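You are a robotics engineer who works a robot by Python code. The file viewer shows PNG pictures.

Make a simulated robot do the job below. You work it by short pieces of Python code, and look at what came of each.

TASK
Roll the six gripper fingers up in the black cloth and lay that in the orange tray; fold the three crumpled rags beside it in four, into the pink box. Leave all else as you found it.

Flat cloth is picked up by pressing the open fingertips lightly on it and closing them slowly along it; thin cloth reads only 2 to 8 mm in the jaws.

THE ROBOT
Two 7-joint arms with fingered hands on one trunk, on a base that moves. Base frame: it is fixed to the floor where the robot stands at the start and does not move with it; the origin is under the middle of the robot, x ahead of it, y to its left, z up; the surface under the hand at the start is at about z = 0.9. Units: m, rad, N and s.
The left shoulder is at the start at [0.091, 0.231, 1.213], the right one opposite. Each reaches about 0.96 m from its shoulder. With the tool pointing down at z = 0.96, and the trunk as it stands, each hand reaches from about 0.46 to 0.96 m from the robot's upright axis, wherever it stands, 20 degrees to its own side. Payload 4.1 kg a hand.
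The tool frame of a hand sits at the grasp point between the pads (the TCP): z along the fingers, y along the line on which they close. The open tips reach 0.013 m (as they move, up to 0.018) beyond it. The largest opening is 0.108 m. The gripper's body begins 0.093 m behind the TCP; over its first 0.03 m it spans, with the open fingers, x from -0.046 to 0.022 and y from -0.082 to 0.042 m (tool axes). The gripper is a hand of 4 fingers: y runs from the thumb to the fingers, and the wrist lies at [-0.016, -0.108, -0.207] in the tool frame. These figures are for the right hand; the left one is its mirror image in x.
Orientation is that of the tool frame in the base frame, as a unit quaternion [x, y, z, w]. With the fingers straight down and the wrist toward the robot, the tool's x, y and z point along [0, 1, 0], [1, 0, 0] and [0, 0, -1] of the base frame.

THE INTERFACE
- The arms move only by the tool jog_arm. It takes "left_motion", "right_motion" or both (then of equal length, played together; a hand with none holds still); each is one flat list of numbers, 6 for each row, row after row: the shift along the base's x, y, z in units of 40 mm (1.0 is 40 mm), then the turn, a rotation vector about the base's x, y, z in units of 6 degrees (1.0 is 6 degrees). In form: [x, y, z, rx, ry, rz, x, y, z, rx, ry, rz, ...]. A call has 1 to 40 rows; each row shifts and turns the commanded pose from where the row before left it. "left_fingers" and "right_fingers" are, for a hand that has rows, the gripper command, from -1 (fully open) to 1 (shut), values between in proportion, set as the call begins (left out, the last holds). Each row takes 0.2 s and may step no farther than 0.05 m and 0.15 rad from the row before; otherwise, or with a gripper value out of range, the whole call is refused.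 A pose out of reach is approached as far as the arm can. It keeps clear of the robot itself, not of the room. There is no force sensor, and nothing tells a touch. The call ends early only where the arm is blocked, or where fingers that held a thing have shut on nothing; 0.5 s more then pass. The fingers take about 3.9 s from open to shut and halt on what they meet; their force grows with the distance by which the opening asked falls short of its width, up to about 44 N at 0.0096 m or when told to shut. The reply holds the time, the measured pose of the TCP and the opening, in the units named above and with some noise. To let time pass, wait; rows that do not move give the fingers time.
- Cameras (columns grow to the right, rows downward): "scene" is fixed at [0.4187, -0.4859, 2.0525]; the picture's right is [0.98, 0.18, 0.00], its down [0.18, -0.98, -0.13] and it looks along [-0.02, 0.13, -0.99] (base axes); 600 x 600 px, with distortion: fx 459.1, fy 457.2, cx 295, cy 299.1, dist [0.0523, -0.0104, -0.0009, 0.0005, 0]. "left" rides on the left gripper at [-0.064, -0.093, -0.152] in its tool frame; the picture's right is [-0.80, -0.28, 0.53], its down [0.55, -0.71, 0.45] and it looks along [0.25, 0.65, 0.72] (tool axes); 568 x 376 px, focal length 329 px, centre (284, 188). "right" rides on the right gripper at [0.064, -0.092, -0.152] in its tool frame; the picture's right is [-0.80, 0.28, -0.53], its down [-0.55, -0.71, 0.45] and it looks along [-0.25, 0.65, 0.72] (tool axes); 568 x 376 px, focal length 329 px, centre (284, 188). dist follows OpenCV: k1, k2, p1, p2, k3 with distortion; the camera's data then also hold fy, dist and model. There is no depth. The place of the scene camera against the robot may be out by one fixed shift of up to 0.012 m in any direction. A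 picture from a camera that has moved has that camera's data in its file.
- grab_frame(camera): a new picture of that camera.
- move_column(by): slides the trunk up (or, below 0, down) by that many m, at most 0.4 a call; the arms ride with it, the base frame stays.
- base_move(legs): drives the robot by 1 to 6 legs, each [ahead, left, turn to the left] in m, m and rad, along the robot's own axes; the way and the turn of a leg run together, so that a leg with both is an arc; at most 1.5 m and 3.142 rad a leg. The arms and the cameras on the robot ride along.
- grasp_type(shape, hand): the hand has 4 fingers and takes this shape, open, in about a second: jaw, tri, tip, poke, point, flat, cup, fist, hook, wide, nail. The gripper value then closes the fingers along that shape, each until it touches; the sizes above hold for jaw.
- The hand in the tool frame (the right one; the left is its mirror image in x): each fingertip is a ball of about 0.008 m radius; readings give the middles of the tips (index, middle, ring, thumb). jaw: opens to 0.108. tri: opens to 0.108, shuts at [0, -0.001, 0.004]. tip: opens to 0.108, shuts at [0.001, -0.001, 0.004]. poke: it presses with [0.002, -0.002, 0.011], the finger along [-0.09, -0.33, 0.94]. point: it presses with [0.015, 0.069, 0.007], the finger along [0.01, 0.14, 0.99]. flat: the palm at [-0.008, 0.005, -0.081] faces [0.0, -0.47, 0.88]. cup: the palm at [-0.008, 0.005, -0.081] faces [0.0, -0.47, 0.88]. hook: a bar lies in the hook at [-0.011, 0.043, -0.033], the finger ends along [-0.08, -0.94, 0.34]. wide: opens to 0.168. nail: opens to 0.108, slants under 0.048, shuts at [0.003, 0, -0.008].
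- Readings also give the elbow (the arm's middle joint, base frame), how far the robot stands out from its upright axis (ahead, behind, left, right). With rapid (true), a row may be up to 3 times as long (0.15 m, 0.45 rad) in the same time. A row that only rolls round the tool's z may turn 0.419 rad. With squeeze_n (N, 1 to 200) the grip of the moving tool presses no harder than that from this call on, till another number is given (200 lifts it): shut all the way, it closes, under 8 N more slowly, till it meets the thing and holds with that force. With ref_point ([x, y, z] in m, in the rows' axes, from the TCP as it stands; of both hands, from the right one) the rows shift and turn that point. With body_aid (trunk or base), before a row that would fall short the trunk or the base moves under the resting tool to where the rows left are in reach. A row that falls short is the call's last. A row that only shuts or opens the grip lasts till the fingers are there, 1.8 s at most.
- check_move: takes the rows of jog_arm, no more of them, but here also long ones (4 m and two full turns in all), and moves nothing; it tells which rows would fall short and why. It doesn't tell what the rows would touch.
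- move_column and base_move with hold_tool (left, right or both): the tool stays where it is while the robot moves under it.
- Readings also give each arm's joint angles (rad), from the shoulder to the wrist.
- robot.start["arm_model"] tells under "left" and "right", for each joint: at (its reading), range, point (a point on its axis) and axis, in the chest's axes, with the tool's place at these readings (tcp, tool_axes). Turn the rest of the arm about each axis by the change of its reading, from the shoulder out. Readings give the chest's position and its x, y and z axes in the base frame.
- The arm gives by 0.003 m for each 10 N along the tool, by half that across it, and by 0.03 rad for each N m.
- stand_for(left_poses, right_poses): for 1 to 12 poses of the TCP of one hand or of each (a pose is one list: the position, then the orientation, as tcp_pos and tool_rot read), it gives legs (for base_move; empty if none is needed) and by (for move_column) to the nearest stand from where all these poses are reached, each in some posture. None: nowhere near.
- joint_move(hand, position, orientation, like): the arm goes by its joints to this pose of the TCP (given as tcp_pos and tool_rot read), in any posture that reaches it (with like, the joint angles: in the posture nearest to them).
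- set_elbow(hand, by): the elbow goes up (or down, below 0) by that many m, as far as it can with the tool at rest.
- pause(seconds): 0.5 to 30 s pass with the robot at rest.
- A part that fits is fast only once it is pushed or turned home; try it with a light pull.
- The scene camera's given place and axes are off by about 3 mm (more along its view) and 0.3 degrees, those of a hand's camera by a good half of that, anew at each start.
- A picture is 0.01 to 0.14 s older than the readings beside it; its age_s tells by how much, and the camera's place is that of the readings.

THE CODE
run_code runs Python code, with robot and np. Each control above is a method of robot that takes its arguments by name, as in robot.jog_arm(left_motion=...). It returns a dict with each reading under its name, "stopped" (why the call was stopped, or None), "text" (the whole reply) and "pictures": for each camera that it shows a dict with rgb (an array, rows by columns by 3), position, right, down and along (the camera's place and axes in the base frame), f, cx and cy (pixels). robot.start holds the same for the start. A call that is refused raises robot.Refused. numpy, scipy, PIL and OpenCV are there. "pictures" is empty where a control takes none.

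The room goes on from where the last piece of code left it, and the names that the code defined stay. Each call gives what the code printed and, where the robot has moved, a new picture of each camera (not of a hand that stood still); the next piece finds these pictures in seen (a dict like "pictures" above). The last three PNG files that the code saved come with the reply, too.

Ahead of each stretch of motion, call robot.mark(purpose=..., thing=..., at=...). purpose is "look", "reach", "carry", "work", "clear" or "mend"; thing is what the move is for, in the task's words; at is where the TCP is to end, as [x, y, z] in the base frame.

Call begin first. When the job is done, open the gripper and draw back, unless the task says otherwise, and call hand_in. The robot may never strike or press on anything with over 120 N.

Request:
begin()

```text
The code runs in /workdir/runs/start0.
t: 0.0
left_tcp_pos: [0.6241, -0.1163, 1.0942]
left_tool_rot: [0.706, 0.708, 0.001, -0.001]
left_finger_gap: 0.1077
left_shape: jaw
left_fingertips: [[-0.0091, 0.0609, 0.0043], [0.0099, 0.0624, 0.0035], [0.0274, 0.0627, -0.0001], [0.0075, -0.0609, 0.0016]]
left_joint angles: [1.798, 0.454, -1.271, 1.428, -1.951, 1.494, -1.78]
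left_elbow: [0.462, 0.231, 1.313]
right_tcp_pos: [0.4422, -0.4679, 1.0626]
right_tool_rot: [0.707, 0.707, 0.001, -0.001]
right_finger_gap: 0.108
right_shape: jaw
right_fingertips: [[0.0099, 0.0605, 0.0036], [-0.0098, 0.061, 0.0041], [-0.0279, 0.0622, -0.0002], [-0.0078, -0.0613, 0.0019]]
right_joint angles: [0.168, 2.466, -0.778, 2.176, -0.539, 0.155, 2.735]
right_elbow: [0.063, -0.496, 1.474]
trunk travel left (down, up): [-0.695, 0.245]
robot x, y, heading: [0.0004, 0.003, -0.004]
stands out: [0.7, 0.29, 0.31, 0.6]
chest position: [0.004, -0.0024, 1.1876]
chest axes: [[1.0, 0.0, -0.0034], [0.0, 1.0, 0.002], [0.0034, -0.002, 1.0]]
at 0 s; pictures: scene, right, left
```

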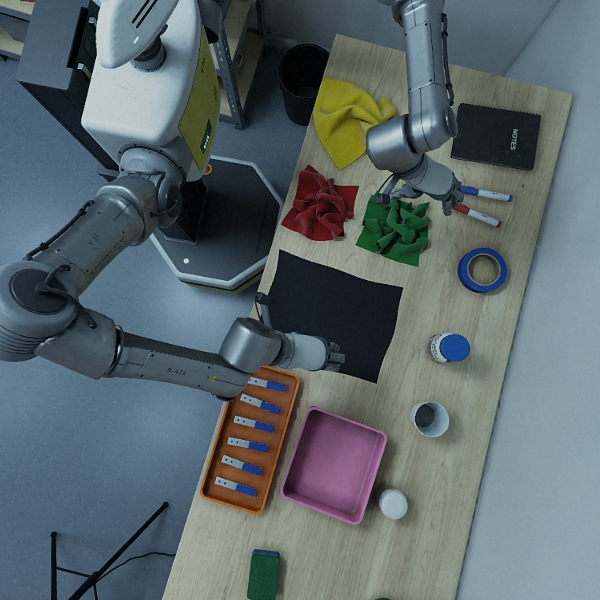

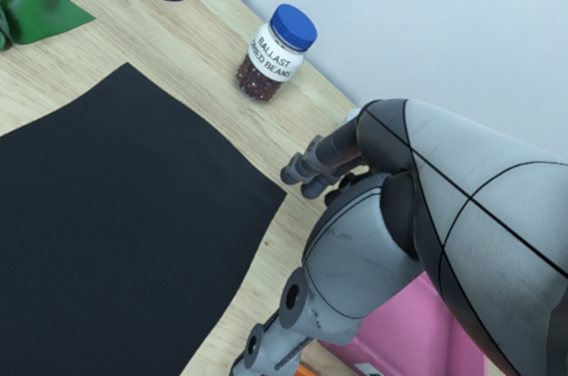

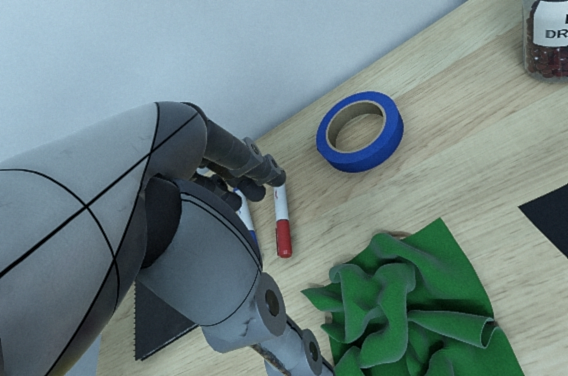

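```python
import numpy as np, cv2, time
from PIL import Image
print(robot.start.keys())
for k,v in robot.start['pictures'].items():
    print(k,{a:(b if a!='rgb' else b.shape) for a,b in v.items()})
print(robot.start['arm_model'])
print(robot.start['text'])
p=robot.start['pictures']['scene']
im=Image.fromarray(p['rgb'])
im.crop((180,300,420,560)).resize((960,1040),Image.LANCZOS).save('a.png')
im.crop((250,50,490,310)).resize((960,1040),Image.LANCZOS).save('b.png')
```

```text
dict_keys(['stopped', 'text', 't', 'left_tcp_pos', 'left_tool_rot', 'left_finger_gap', 'left_shape', 'left_fingertips', 'left_joint angles', 'left_elbow', 'right_tcp_pos', 'right_tool_rot', 'right_finger_gap', 'right_shape', 'right_fingertips', 'right_joint angles', 'right_elbow', 'trunk travel left (down, up)', 'robot x, y, heading', 'stands out', 'chest position', 'chest axes', 'pictures', 'arm_model'])
scene {'position': array([ 0.4187, -0.4859,  2.0525]), 'right': array([0.9838, 0.179 , 0.    ]), 'down': array([ 0.1775, -0.9755, -0.1303]), 'along': array([-0.0233,  0.1282, -0.9915]), 'f': 459.1, 'cx': 295.0, 'cy': 299.1, 'fy': 457.2, 'dist': array([ 0.0523, -0.0104, -0.0009,  0.0005,  0.    ]), 'model': 'radial', 'age_s': 0.065, 'rgb': (600, 600, 3)}
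right {'position': array([ 0.3502, -0.4033,  1.2142]), 'right': array([ 0.2839, -0.7987,  0.5305]), 'down': array([-0.7063, -0.5483, -0.4477]), 'along': array([ 0.6485, -0.2476, -0.7198]), 'f': 328.9, 'cx': 284.0, 'cy': 188.0, 'age_s': 0.069, 'rgb': (376, 568, 3)}
left {'position': array([ 0.5311, -0.1801,  1.2455]), 'right': array([-0.2816, -0.7978, -0.5332]), 'down': array([-0.707 ,  0.5481, -0.4468]), 'along': array([ 0.6486,  0.2512, -0.7184]), 'f': 328.9, 'cx': 284.0, 'cy': 188.0, 'age_s': 0.084, 'rgb': (376, 568, 3)}
{'left': {'at': [1.79769, 0.45326, -1.27077, 1.42716, -1.95075, 1.49313, -1.77936], 'range': [[-1.15192, 2.96706], [-0.40143, 2.56563], [-2.56563, 2.56563], [0.03491, 2.51327], [-2.86234, 2.86234], [-2.00713, 2.00713], [-3.00197, 3.00197]], 'point': [[0.066, 0.1681, 0.0002], [0.0871, 0.2339, 0.0256], [0.1976, 0.2431, 0.0555], [0.4578, 0.2333, 0.1263], [0.51, 0.1374, 0.1413], [0.507, -0.0952, 0.1176], [0.5404, -0.0953, 0.0739]], 'axis': [[0.001, -0.9559, -0.2936], [-0.2281, -0.286, 0.9307], [-0.9621, -0.0807, -0.2606], [0.2621, -0.0089, -0.965], [-0.2125, 0.9749, -0.0667], [0.777, 0.21, 0.5935], [-0.6073, 0.0015, 0.7945]], 'slides': [False, False, False, False, False, False, False], 'tcp': [0.6167, -0.1118, -0.0885], 'tool_axes': [[-0.0014, 1.0, -0.003], [1.0, 0.0014, 0.0069], [0.0069, -0.003, -1.0]]}, 'right': {'at': [0.16703, 2.46545, -0.77877, 2.17695, -0.53861, 0.15464, 2.73423], 'range': [[-1.15192, 2.96706], [-0.40143, 2.56563], [-2.56563, 2.56563], [0.03491, 2.51327], [-2.86234, 2.86234], [-2.00713, 2.00713], [-3.00197, 3.00197]], 'point': [[0.066, -0.1632, 0.0009], [0.0696, -0.2367, 0.0013], [0.0586, -0.3087, 0.0902], [0.0582, -0.4927, 0.2876], [0.1452, -0.5248, 0.228], [0.3256, -0.4792, 0.0865], [0.3589, -0.4793, 0.0428]], 'axis': [[-0.001, -0.9547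, 0.2975], [-0.9856, -0.0494, -0.162], [-0.0957, -0.6264, 0.7736], [0.5929, 0.5884, 0.5499], [0.7117, -0.0633, -0.6996], [0.3156, 0.9186, 0.238], [0.6066, -0.0025, -0.795]], 'slides': [False, False, False, False, False, False, False], 'tcp': [0.435, -0.4636, -0.1198], 'tool_axes': [[0.0007, 1.0, -0.0026], [1.0, -0.0007, 0.006], [0.006, -0.0026, -1.0]]}}
t: 0.0
left_tcp_pos: [0.6241, -0.1163, 1.0942]
left_tool_rot: [0.706, 0.708, 0.001, -0.001]
left_finger_gap: 0.1077
left_shape: jaw
left_fingertips: [[-0.0091, 0.0609, 0.0043], [0.0099, 0.0624, 0.0035], [0.0274, 0.0627, -0.0001], [0.0075, -0.0609, 0.0016]]
left_joint angles: [1.798, 0.454, -1.271, 1.428, -1.951, 1.494, -1.78]
left_elbow: [0.462, 0.231, 1.313]
right_tcp_pos: [0.4422, -0.4679, 1.0626]
right_tool_rot: [0.707, 0.707, 0.001, -0.001]
right_finger_gap: 0.108
right_shape: jaw
right_fingertips: [[0.0099, 0.0605, 0.0036], [-0.0098, 0.061, 0.0041], [-0.0279, 0.0622, -0.0002], [-0.0078, -0.0613, 0.0019]]
right_joint angles: [0.168, 2.466, -0.778, 2.176, -0.539, 0.155, 2.735]
right_elbow: [0.063, -0.496, 1.474]
trunk travel left (down, up): [-0.695, 0.245]
robot x, y, heading: [0.0004, 0.003, -0.004]
stands out: [0.7, 0.29, 0.31, 0.6]
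chest position: [0.004, -0.0024, 1.1876]
chest axes: [[1.0, 0.0, -0.0034], [0.0, 1.0, 0.002], [0.0034, -0.002, 1.0]]
at 0 s; pictures: a.png, b.png
```

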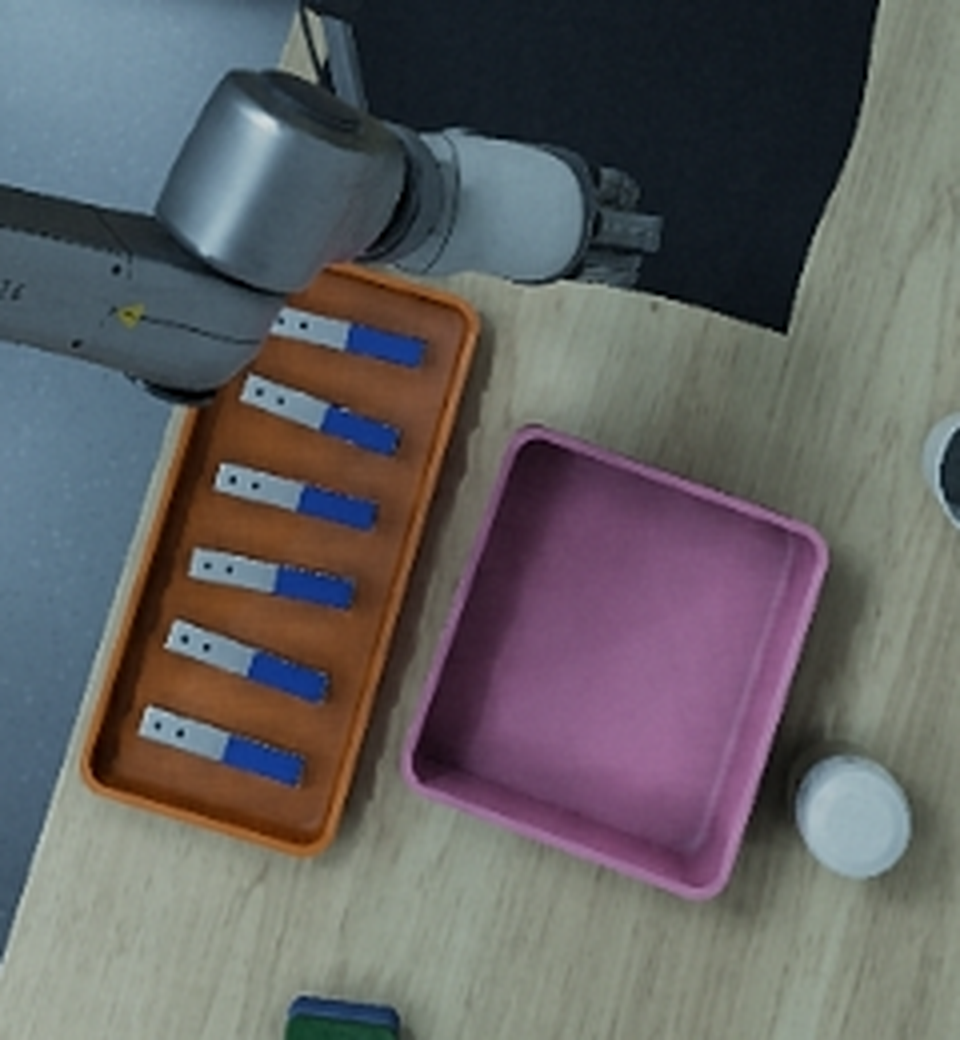

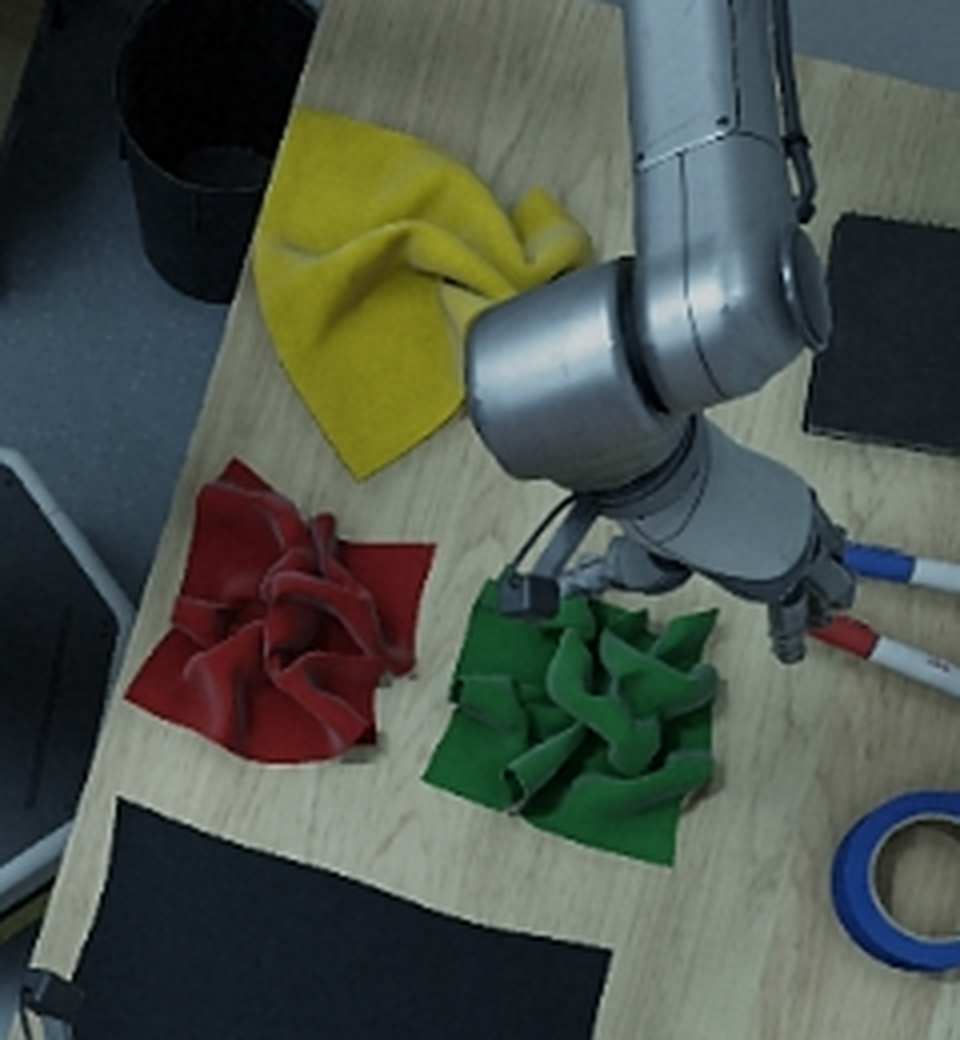

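```python
from scipy.spatial.transform import Rotation as Rot
def camK(p):
    return np.array([[p['f'],0,p['cx']],[0,p.get('fy',p['f']),p['cy']],[0,0,1.]]), np.array(p.get('dist',np.zeros(5)),float)
def camR(p):
    return np.array([p['right'],p['down'],p['along']],float)
def proj(p,P):
    P=np.atleast_2d(np.array(P,float)); K,d=camK(p)
    c=(P-p['position'])@camR(p).T
    x=c[:,0]/c[:,2]; y=c[:,1]/c[:,2]; r2=x*x+y*y
    k=1+d[0]*r2+d[1]*r2*r2+d[4]*r2**3
    xd=x*k+2*d[2]*x*y+d[3]*(r2+2*x*x); yd=y*k+d[2]*(r2+2*y*y)+2*d[3]*x*y
    uv=np.stack([K[0,0]*xd+K[0,2],K[1,1]*yd+K[1,2]],1)
    uv[c[:,2]<=0.01]=-1e4
    return uv
def ray(p,uv):
    K,d=camK(p)
    n=cv2.undistortPoints(np.array(uv,float).reshape(-1,1,2),K,d).reshape(-1,2)
    v=np.c_[n,np.ones(len(n))]@camR(p)
    return v/np.linalg.norm(v,axis=1)[:,None]
def back(p,uv,z=0.9):
    v=ray(p,uv); t=(z-p['position'][2])/v[:,2]
    return p['position']+v*t[:,None]
def tri(obs):
    A=np.zeros((3,3));b=np.zeros(3)
    for p,uv in obs:
        v=ray(p,[uv])[0]; M=np.eye(3)-np.outer(v,v); A+=M; b+=M@p['position']
    X=np.linalg.solve(A,b)
    return X,[float(np.linalg.norm(proj(p,X)[0]-uv)) for p,uv in obs]
def ortho(p,x0,x1,y0,y1,z=0.9,s=1000,grid=0.05,gain=1.0,gamma=1.0,rgb=None):
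    # picture: right=+x, up=+y
    W=int(round((x1-x0)*s));H=int(round((y1-y0)*s))
    X,Y=np.meshgrid(x0+np.arange(W)/s,y1-np.arange(H)/s)
    uv=proj(p,np.c_[X.ravel(),Y.ravel(),np.full(X.size,z)]).astype(np.float32)
    src=p['rgb'] if rgb is None else rgb
    o=cv2.remap(src,uv[:,0].reshape(H,W),uv[:,1].reshape(H,W),cv2.INTER_CUBIC)
    o=(np.clip((o/255.*gain),0,1)**gamma*255).astype(np.uint8)
    o=np.ascontiguousarray(o)
    if grid:
        ov=o.copy()
        for x in np.arange(np.ceil(x0/grid-1e-6)*grid,x1,grid):
            u=int(round((x-x0)*s)); cv2.line(ov,(u,0),(u,H),(255,255,255),1)
        for y in np.arange(np.ceil(y0/grid-1e-6)*grid,y1,grid):
            v=int(round((y1-y)*s)); cv2.line(ov,(0,v),(W,v),(255,255,255),1)
        o=cv2.addWeighted(o,0.75,ov,0.25,0)
        for x in np.arange(np.ceil(x0/grid-1e-6)*grid,x1,grid):
            u=int(round((x-x0)*s)); cv2.putText(o,'%.2f'%x,(u+2,12),0,0.38,(255,255,0),1)
        for y in np.arange(np.ceil(y0/grid-1e-6)*grid,y1,grid):
            v=int(round((y1-y)*s)); cv2.putText(o,'%.2f'%y,(2,v-2),0,0.38,(255,255,0),1)
    return o
def save(a,n): Image.fromarray(a).save(n)
def scene_avg(n=6,cam='scene'):
    fr=[robot.grab_frame(camera=cam)['pictures'][cam] for i in range(n)]
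    p=dict(fr[-1]); p['rgb']=np.clip(np.mean([f['rgb'].astype(float) for f in fr],0)+.5,0,255).astype(np.uint8)
    return p
r=robot.grab_frame(camera='scene'); print(r['text'][:300], r.keys())
S0=scene_avg(); L0=scene_avg(cam='left'); R0=scene_avg(cam='right')
save(ortho(S0,0.1,1.15,-1.15,0.4,s=800,gain=1.3),'a.png')
save(ortho(R0,0.3,0.9,-0.7,-0.1,s=1400,gain=1.2),'b.png')
save(ortho(L0,0.4,1.0,-0.5,0.1,s=1400,gain=1.2),'c.png')
```

```text
taken dict_keys(['stopped', 'text', 'taken', 'pictures'])
at 0 s; pictures: a.png, b.png, c.png
```

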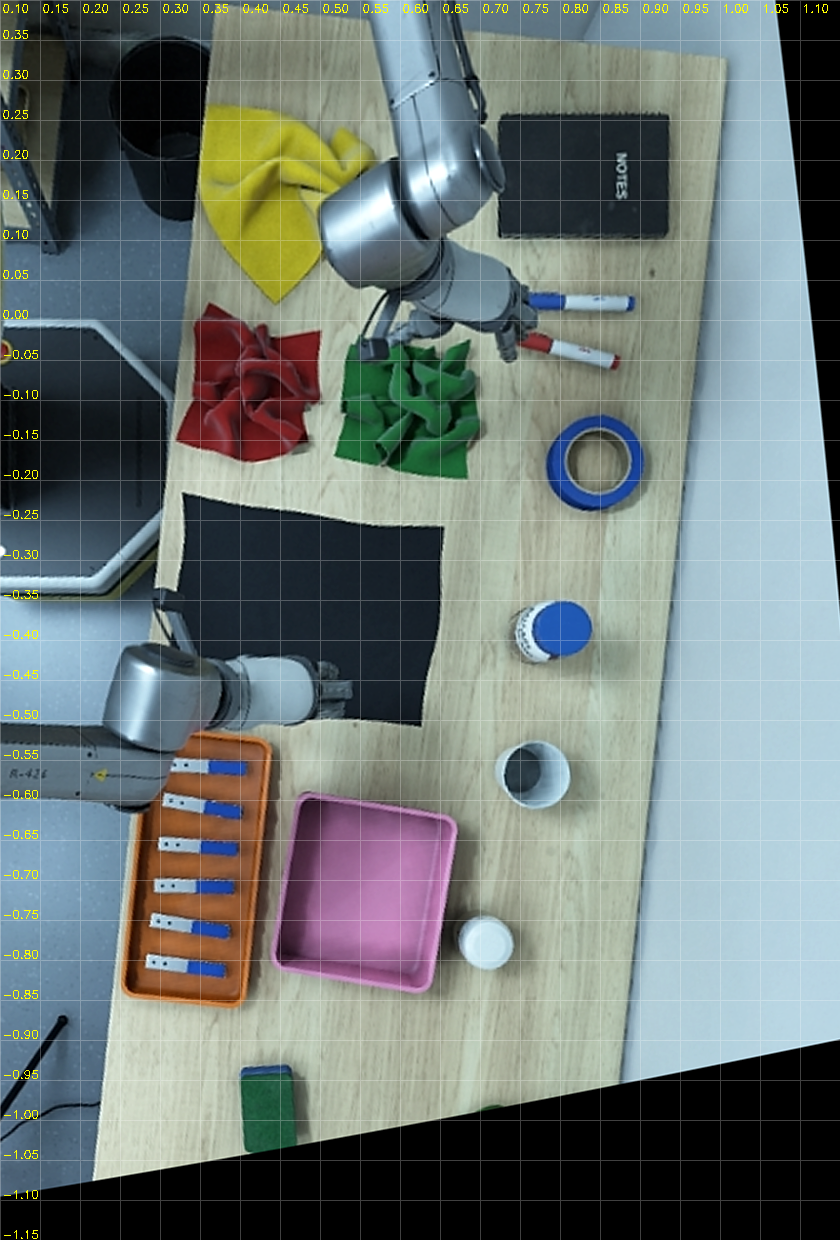

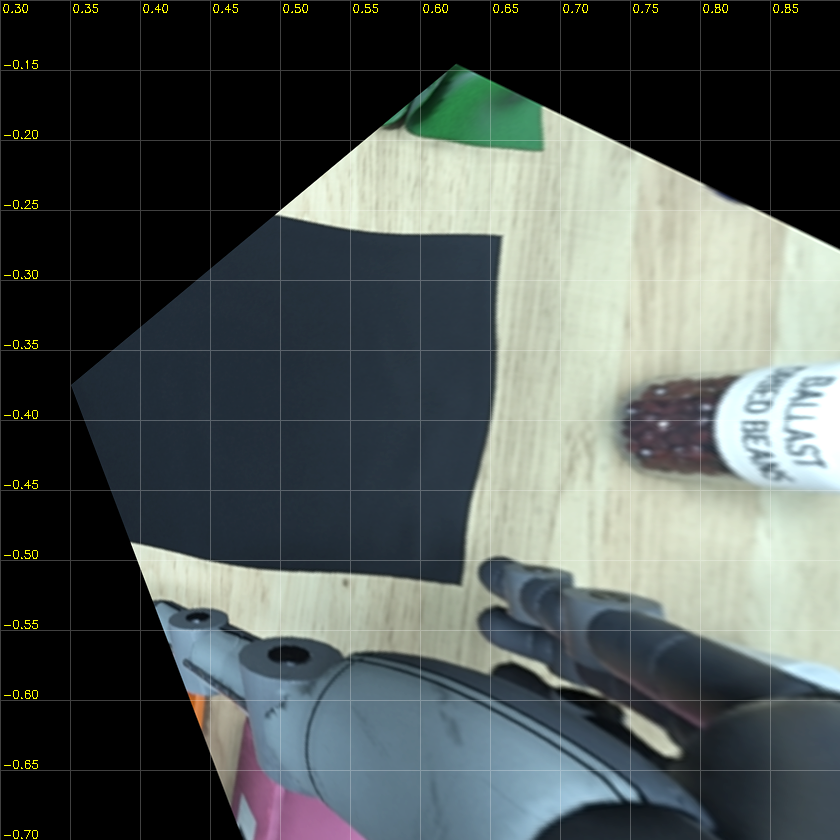

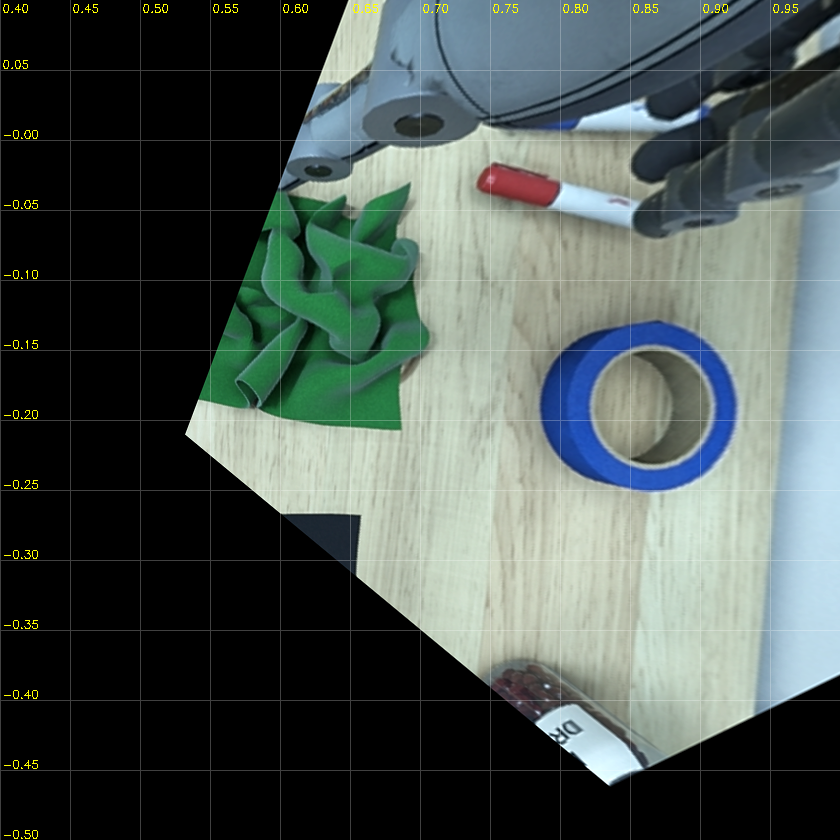

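```python
save(ortho(S0,-1.0,0.8,-1.6,1.2,z=0.0,s=400,grid=0.2,gain=1.6,gamma=0.8),'a.png')
def crop(p,u0,v0,u1,v1,k=6,gain=1.0,gamma=1.0,tick=10):
    a=p['rgb'][v0:v1,u0:u1]
    a=cv2.resize(a,None,fx=k,fy=k,interpolation=cv2.INTER_CUBIC)
    a=np.ascontiguousarray((np.clip(a/255.*gain,0,1)**gamma*255).astype(np.uint8))
    if tick:
        for u in range((u0//tick+1)*tick,u1,tick):
            x=int((u-u0+.5)*k); cv2.line(a,(x,0),(x,6),(255,255,0),1); cv2.putText(a,str(u),(x-10,18),0,0.35,(255,255,0),1)
        for v in range((v0//tick+1)*tick,v1,tick):
            y=int((v-v0+.5)*k); cv2.line(a,(0,y),(6,y),(255,255,0),1); cv2.putText(a,str(v),(8,y+4),0,0.35,(255,255,0),1)
    return a
S0=scene_avg(20)
save(crop(S0,195,360,310,520,k=8,gain=1.4),'b.png')
def corner(p,uv,w=4):
    g=cv2.cvtColor(p['rgb'],cv2.COLOR_RGB2GRAY).astype(np.float32)
    return cv2.cornerSubPix(g,np.array([[uv]],np.float32),(w,w),(-1,-1),(3,50,0.001))[0,0]
for P,Ps in [((0.658,-0.268,.9),(0.654,-0.258,.9)),((0.688,-0.207,.9),(0.684,-0.197,.9))]:
    a=corner(R0,proj(R0,P)[0]);b=corner(L0,proj(L0,P)[0]);c=corner(S0,proj(S0,Ps)[0],3)
    print(a,b,c,tri([(R0,a),(L0,b)]),back(S0,[c]))
a=corner(R0,proj(R0,(0.629,-0.517,.9))[0]);c=corner(S0,proj(S0,(0.625,-0.507,.9))[0],3);print(back(R0,[a]),back(S0,[c]))
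```

```text
[127.16592   61.301754] [517.26874 206.30571] [402.83606 287.27713] (array([ 0.6576114 , -0.26794761,  0.90028651]), [0.4629591463944642, 0.5353129028789736]) [[ 0.65483517 -0.2582271   0.9       ]]
[95.82315  18.056995] [439.3556  216.49783] [417.7596  266.34973] (array([ 0.68743933, -0.20734415,  0.89964128]), [0.6132327673347072, 0.6358926667292033]) [[ 0.68381881 -0.19799959  0.9       ]]
[[ 0.62931099 -0.5180886   0.9       ]] [[ 0.62528372 -0.50822682  0.9       ]]
at 0 s; pictures: a.png, b.png
```

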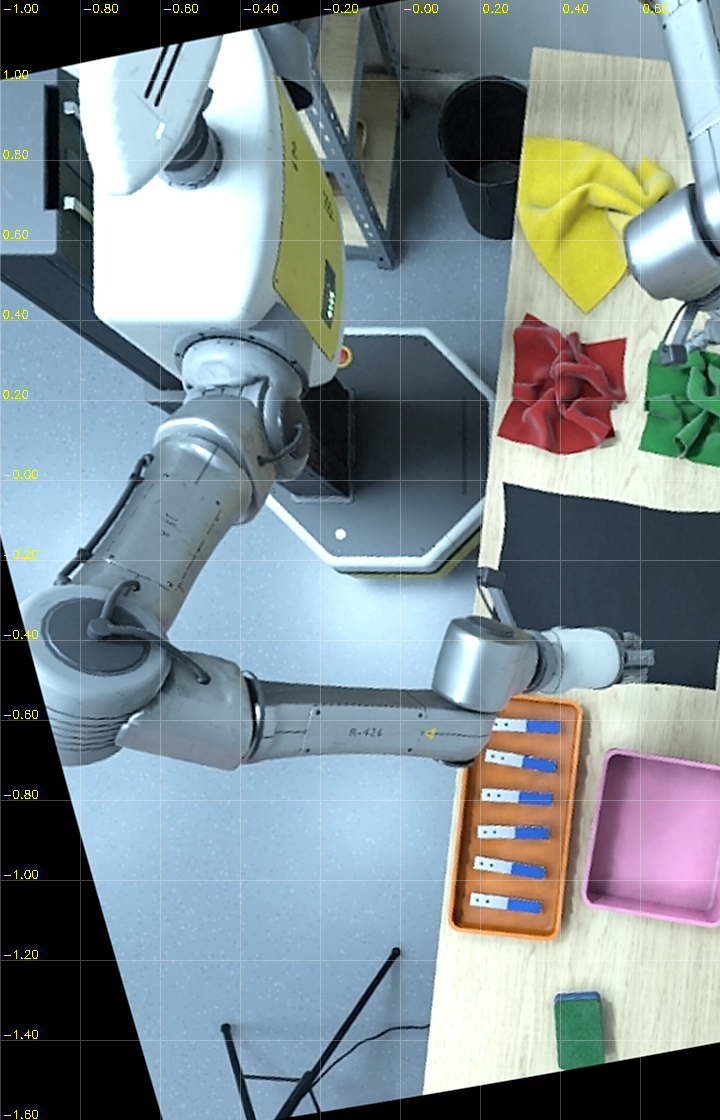

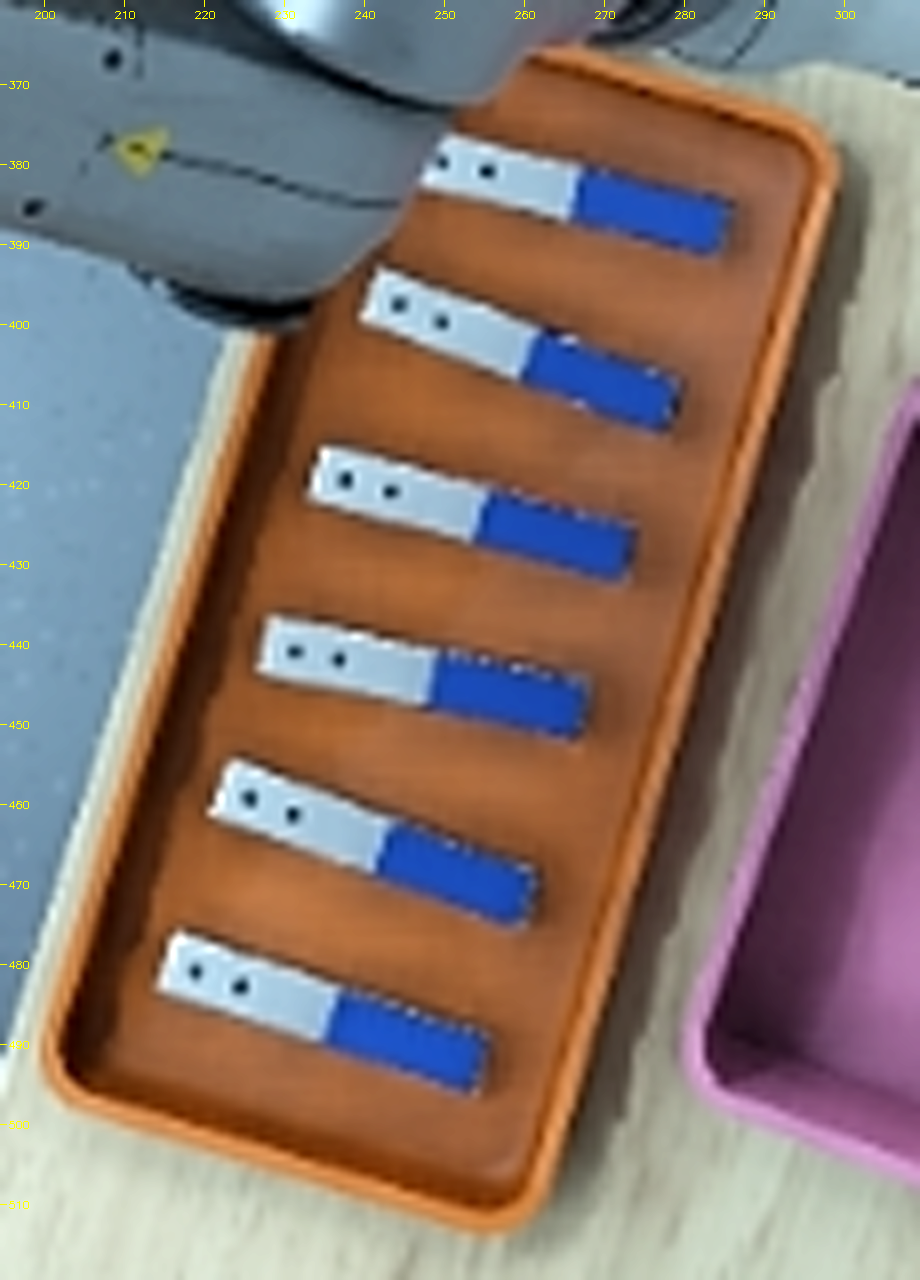

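```python
SOFF=np.array([0.0035,-0.0097,0])
def fix(p):
    q=dict(p); q['position']=np.array(p['position'])+SOFF; return q
S0c=fix(S0)
AM=robot.start['arm_model']
def fk(h,q,all=False):
    m=AM[h]; T=np.eye(4); pts=[];axs=[]
    for i in range(7):
        a=np.array(m['axis'][i]);a=a/np.linalg.norm(a);p=np.array(m['point'][i])
        pts.append(T[:3,:3]@p+T[:3,3]);axs.append(T[:3,:3]@a)
        R=Rot.from_rotvec(a*(q[i]-m['at'][i])).as_matrix()
        M=np.eye(4);M[:3,:3]=R;M[:3,3]=p-R@p;T=T@M
    P=T[:3,:3]@np.array(m['tcp'])+T[:3,3]; R=T[:3,:3]@np.array(m['tool_axes']).T
    return (P,R,np.array(pts),np.array(axs)) if all else (P,R)
def ik(h,P,R,q0,it=60):
    q=np.array(q0,float);rg=np.array(AM[h]['range']);mid=rg.mean(1);half=(rg[:,1]-rg[:,0])/2
    for k in range(it):
        p,r,pts,axs=fk(h,q,True)
        e=np.r_[P-p,0.3*Rot.from_matrix(R@r.T).as_rotvec()]
        J=np.r_[np.cross(axs,p-pts).T,0.3*axs.T]
        Ji=J.T@np.linalg.inv(J@J.T+1e-4*np.eye(6))
        u=(q-mid)/half
        dq=Ji@e+(np.eye(7)-Ji@J)@(-0.15*u**5)*(k<it-8)
        dq*=min(1,0.3/np.abs(dq).max())
        q=np.clip(q+dq,rg[:,0]+.02,rg[:,1]-.02)
    return q,np.linalg.norm(e),pts
R00=np.array([[0,1,0],[1,0,0],[0,0,-1.]]).T
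def TR(yaw=0,pitch=0,roll=0):
    # pitch>0: fingers point forward (toward tool +y), wrist low; roll about tool's horizontal forward axis
    return Rot.from_euler('z',yaw,degrees=True).as_matrix()@Rot.from_euler('y',-pitch,degrees=True).as_matrix()@Rot.from_euler('x',roll,degrees=True).as_matrix()@R00
print(TR(0,30)[:,2])
tests={'right':[((.35,-.57,.91),90,0),((.33,-.82,.91),90,0),((.42,-.37,.91),0,0),((.33,-.46,.91),0,0),((.33,-.46,.91),0,30),((.62,-.48,.92),0,-40),((.72,-.48,.92),0,0),((.35,-.48,1.2),0,0),((.55,-.48,1.2),0,0),((.55,-.72,.95),0,0),((.34,-.69,.93),0,0),((.55,-.2,.91),45,0),((.33,-.16,.91),45,0)],
'left':[((.34,-.25,.91),0,0),((.34,-.25,.91),0,30),((.64,-.28,.92),0,-40),((.72,-.25,.92),0,0),((.35,-.25,1.2),0,0),((.45,.02,.91),0,0),((.37,.25,.91),0,0),((.55,.2,.91),0,0),((.68,-.04,.91),0,0),((.55,-.65,.97),-45,0)]}
qs={'right':np.array(AM['right']['at']),'left':np.array(AM['left']['at'])}
for bx,by,bz in [(-.15,-.37,1.185),(-.15,-.37,1.33),(-.2,-.37,1.3)]:
    print(bx,by,bz)
    for h in tests:
        for P,yaw,pit in tests[h]:
            q,e,pts=ik(h,np.array(P)-[bx,by,bz],TR(yaw,pit),qs[h])
            print('  ',h,P,yaw,pit,'e=%.3f'%e,q.round(2),(pts[3]+[bx,by,bz]).round(2))
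```

```text
[ 0.5        0.        -0.8660254]
-0.15 -0.37 1.185
   right (0.35, -0.57, 0.91) 90 0 e=0.066 [-1.13  2.55  0.55  1.91  0.18  0.49  1.05] [ 0.14 -0.85  1.36]
   right (0.33, -0.82, 0.91) 90 0 e=0.000 [ 0.67  1.57 -1.05  1.51 -0.78  1.2   1.39] [ 0.03 -0.98  1.2 ]
   right (0.42, -0.37, 0.91) 0 0 e=0.310 [-1.13  2.55  1.    2.25  0.7  -1.06  2.35] [ 0.14 -0.84  1.37]
   right (0.33, -0.46, 0.91) 0 0 e=0.187 [-1.13  2.55  0.87  2.48  0.52 -1.12  2.4 ] [ 0.14 -0.85  1.37]
   right (0.33, -0.46, 0.91) 0 30 e=0.411 [-1.13  2.55  0.56  2.49 -0.09 -1.99  2.78] [ 0.14 -0.85  1.36]
   right (0.62, -0.48, 0.92) 0 -40 e=0.441 [-1.13  2.55  0.37  1.14 -0.1   0.79  2.98] [ 0.13 -0.86  1.36]
   right (0.72, -0.48, 0.92) 0 0 e=0.446 [-1.13  2.55  0.83  1.47  1.04 -0.43  1.79] [ 0.14 -0.85  1.37]
   right (0.35, -0.48, 1.2) 0 0 e=0.192 [-0.02  2.55  0.05  2.22  0.12  0.23  2.98] [-0.05 -0.82  1.5 ]
   right (0.55, -0.48, 1.2) 0 0 e=0.284 [-0.51  2.55  0.14  1.71  0.11  0.27  2.98] [ 0.05 -0.83  1.47]
   right (0.55, -0.72, 0.95) 0 0 e=0.080 [-1.13  2.55  0.64  1.72  0.98 -0.32  1.54] [ 0.14 -0.85  1.37]
   right (0.34, -0.69, 0.93) 0 0 e=0.000 [-0.96  2.39  0.32  2.37  0.26 -0.63  2.1 ] [ 0.08 -0.89  1.38]
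   right (0.55, -0.2, 0.91) 45 0 e=0.503 [-1.13  2.55  0.97  1.82  0.49 -0.38  1.87] [ 0.14 -0.85  1.37]
   right (0.33, -0.16, 0.91) 45 0 e=0.461 [-1.13  2.55  1.1   2.33  0.41 -0.91  2.11] [ 0.14 -0.84  1.38]
   left (0.34, -0.25, 0.91) 0 0 e=0.000 [ 1.56  0.95 -1.61  2.25 -2.28  1.33 -1.34] [0.26 0.06 1.26]
   left (0.34, -0.25, 0.91) 0 30 e=0.000 [ 1.97  0.3  -2.31  2.43 -2.68  1.74 -0.27] [ 0.3  -0.2   1.33]
   left (0.64, -0.28, 0.92) 0 -40 e=0.231 [ 1.55 -0.06 -1.48  0.05 -1.38  1.59 -2.98] [ 0.28 -0.29  1.15]
   left (0.72, -0.25, 0.92) 0 0 e=0.000 [ 1.48  0.48 -1.49  0.57 -1.68  0.83 -2.65] [ 0.32 -0.09  1.19]
   left (0.35, -0.25, 1.2) 0 0 e=0.000 [ 2.05  1.19 -1.42  2.03 -1.58  1.41 -1.83] [0.17 0.09 1.42]
   left (0.45, 0.02, 0.91) 0 0 e=0.000 [ 1.25  1.5  -1.49  1.8  -1.96  0.71 -2.32] [0.1  0.21 1.25]
   left (0.37, 0.25, 0.91) 0 0 e=0.107 [-0.09  1.48 -0.01  1.45 -1.54  0.83 -2.98] [-0.07  0.25  1.15]
   left (0.55, 0.2, 0.91) 0 0 e=0.104 [ 0.8   1.29 -0.81  1.02 -1.54  0.84 -2.98] [0.11 0.21 1.14]
   left (0.68, -0.04, 0.91) 0 0 e=0.000 [ 1.33  0.9  -1.42  0.85 -1.61  0.75 -2.86] [0.26 0.07 1.19]
   left (0.55, -0.65, 0.97) -45 0 e=0.033 [ 1.65 -0.05 -1.35  0.47 -1.54  0.87 -2.98] [ 0.29 -0.3   1.2 ]
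-0.15 -0.37 1.33
   right (0.35, -0.57, 0.91) 90 0 e=0.239 [-1.13  2.55  0.48  1.97  1.01  0.39  0.15] [ 0.13 -0.86  1.51]
   right (0.33, -0.82, 0.91) 90 0 e=0.000 [ 0.52  1.35 -1.06  1.33 -0.85  1.09  1.24] [ 0.05 -0.96  1.26]
   right (0.42, -0.37, 0.91) 0 0 e=0.454 [-1.13  2.55  0.73  2.23  0.27 -1.11  2.78] [ 0.14 -0.85  1.51]
   right (0.33, -0.46, 0.91) 0 0 e=0.365 [-1.13  2.55  0.57  2.39  0.06 -1.21  2.83] [ 0.14 -0.85  1.51]
   right (0.33, -0.46, 0.91) 0 30 e=0.508 [-1.13  2.55  0.44  2.49 -0.33 -1.99  2.98] [ 0.13 -0.86  1.51]
   right (0.62, -0.48, 0.92) 0 -40 e=0.528 [-1.13  2.55  0.39  1.17  0.04  0.59  2.98] [ 0.13 -0.86  1.51]
   right (0.72, -0.48, 0.92) 0 0 e=0.553 [-1.13  2.55  0.66  1.44  0.27 -0.36  2.6 ] [ 0.14 -0.85  1.51]
   right (0.35, -0.48, 1.2) 0 0 e=0.060 [-1.01  2.55  1.13  2.45  1.07 -1.07  1.96] [ 0.12 -0.83  1.55]
   right (0.55, -0.48, 1.2) 0 0 e=0.195 [-1.13  2.55  1.18  1.85  1.22 -0.88  1.55] [ 0.14 -0.84  1.52]
   right (0.55, -0.72, 0.95) 0 0 e=0.274 [-1.13  2.55  0.55  1.54 -0.14 -0.19  2.65] [ 0.14 -0.85  1.51]
   right (0.34, -0.69, 0.93) 0 0 e=0.159 [-1.13  2.55  0.27  2.1  -0.34 -0.7   2.8 ] [ 0.13 -0.86  1.5 ]
   right (0.55, -0.2, 0.91) 45 0 e=0.610 [-1.13  2.55  0.81  1.79 -0.15 -0.5   2.47] [ 0.14 -0.85  1.51]
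   right (0.33, -0.16, 0.91) 45 0 e=0.605 [-1.13  2.55  0.82  2.38 -0.05 -1.19  2.47] [ 0.14 -0.85  1.51]
   left (0.34, -0.25, 0.91) 0 0 e=0.000 [ 1.28  0.8  -1.71  2.1  -2.62  1.29 -1.27] [0.27 0.05 1.29]
   left (0.34, -0.25, 0.91) 0 30 e=0.000 [ 1.67  0.03 -2.52  2.11 -2.76  1.76 -0.11] [ 0.3  -0.25  1.33]
   left (0.64, -0.28, 0.92) 0 -40 e=0.314 [ 1.38 -0.16 -1.49  0.05 -1.34  1.45 -2.98] [ 0.26 -0.31  1.23]
   left (0.72, -0.25, 0.92) 0 0 e=0.017 [ 1.29  0.18 -1.28  0.05 -1.67  0.62 -2.98] [ 0.3  -0.18  1.23]
   left (0.35, -0.25, 1.2) 0 0 e=0.000 [ 1.82  1.1  -1.51  2.21 -1.9   1.32 -1.57] [0.22 0.08 1.5 ]
   left (0.45, 0.02, 0.91) 0 0 e=0.000 [ 1.02  1.31 -1.49  1.66 -2.28  0.58 -2.1 ] [0.13 0.2  1.32]
   left (0.37, 0.25, 0.91) 0 0 e=0.000 [ 1.48  1.43 -2.47  1.38 -2.42 -0.16 -1.78] [0.12 0.2  1.41]
   left (0.55, 0.2, 0.91) 0 0 e=0.166 [ 0.66  1.06 -0.73  0.79 -1.55  0.67 -2.98] [0.13 0.17 1.2 ]
   left (0.68, -0.04, 0.91) 0 0 e=0.011 [ 1.13  0.71 -1.38  0.59 -1.57  0.56 -2.98] [0.27 0.03 1.24]
   left (0.55, -0.65, 0.97) -45 0 e=0.128 [ 1.45 -0.27 -1.27  0.08 -1.54  0.69 -2.98] [ 0.24 -0.35  1.25]
-0.2 -0.37 1.3
   right (0.35, -0.57, 0.91) 90 0 e=0.239 [-1.13  2.55  0.48  1.81  0.74  0.5   0.48] [ 0.08 -0.86  1.48]
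   right (0.33, -0.82, 0.91) 90 0 e=0.000 [ 0.62  1.27 -1.    1.19 -0.92  1.22  1.3 ] [ 0.03 -0.95  1.22]
   right (0.42, -0.37, 0.91) 0 0 e=0.435 [-1.13  2.55  0.78  2.12  0.38 -0.97  2.63] [ 0.09 -0.85  1.48]
   right (0.33, -0.46, 0.91) 0 0 e=0.326 [-1.13  2.55  0.65  2.28  0.19 -1.03  2.68] [ 0.09 -0.85  1.48]
   right (0.33, -0.46, 0.91) 0 30 e=0.490 [-1.13  2.55  0.48  2.48 -0.2  -1.99  2.98] [ 0.08 -0.86  1.48]
   right (0.62, -0.48, 0.92) 0 -40 e=0.561 [-1.13  2.55  0.39  1.04  0.06  0.7   2.98] [ 0.08 -0.86  1.48]
   right (0.72, -0.48, 0.92) 0 0 e=0.580 [-1.13  2.55  0.67  1.34  0.44 -0.28  2.45] [ 0.09 -0.85  1.48]
   right (0.35, -0.48, 1.2) 0 0 e=0.071 [-1.    2.55  1.17  2.28  1.2  -1.03  1.78] [ 0.07 -0.83  1.52]
   right (0.55, -0.48, 1.2) 0 0 e=0.240 [-1.13  2.55  1.17  1.69  1.36 -0.85  1.41] [ 0.09 -0.84  1.49]
   right (0.55, -0.72, 0.95) 0 0 e=0.289 [-1.13  2.55  0.6   1.45  0.2  -0.13  2.33] [ 0.09 -0.85  1.48]
   right (0.34, -0.69, 0.93) 0 0 e=0.129 [-1.13  2.55  0.35  2.02 -0.19 -0.55  2.67] [ 0.08 -0.86  1.48]
   right (0.55, -0.2, 0.91) 45 0 e=0.615 [-1.13  2.55  0.85  1.67 -0.1  -0.36  2.41] [ 0.09 -0.85  1.48]
   right (0.33, -0.16, 0.91) 45 0 e=0.566 [-1.13  2.55  0.88  2.23  0.04 -0.93  2.36] [ 0.09 -0.85  1.49]
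   left (0.34, -0.25, 0.91) 0 0 e=0.000 [ 1.34  0.84 -1.65  2.   -2.5   1.2  -1.4 ] [0.22 0.05 1.29]
   left (0.34, -0.25, 0.91) 0 30 e=0.000 [ 1.73  0.21 -2.44  2.1  -2.83  1.64 -0.27] [ 0.27 -0.2   1.35]
   left (0.64, -0.28, 0.92) 0 -40 e=0.399 [ 1.46 -0.24 -1.41  0.05 -1.4   1.5  -2.98] [ 0.2  -0.34  1.23]
   left (0.72, -0.25, 0.92) 0 0 e=0.297 [ 1.41  0.07 -1.06  0.05 -1.61  0.72 -2.98] [ 0.24 -0.26  1.25]
   left (0.35, -0.25, 1.2) 0 0 e=0.000 [ 1.83  1.1  -1.49  2.03 -1.83  1.28 -1.74] [0.17 0.08 1.48]
   left (0.45, 0.02, 0.91) 0 0 e=0.000 [ 1.19  1.26 -1.63  1.51 -2.07  0.52 -2.24] [0.11 0.18 1.31]
   left (0.37, 0.25, 0.91) 0 0 e=0.146 [ 0.21  1.3  -0.39  1.2  -1.56  0.69 -2.98] [-0.06  0.23  1.2 ]
   left (0.55, 0.2, 0.91) 0 0 e=0.214 [ 0.84  0.96 -0.75  0.51 -1.49  0.75 -2.98] [0.13 0.13 1.19]
   left (0.68, -0.04, 0.91) 0 0 e=0.170 [ 1.21  0.42 -1.58  0.05 -0.96  0.68 -2.98] [ 0.25 -0.08  1.19]
   left (0.55, -0.65, 0.97) -45 0 e=0.257 [ 1.51 -0.38 -1.77  0.05 -0.86  0.97 -2.98] [ 0.17 -0.38  1.23]
at 0 s; pictures: none, as the robot has not moved
```

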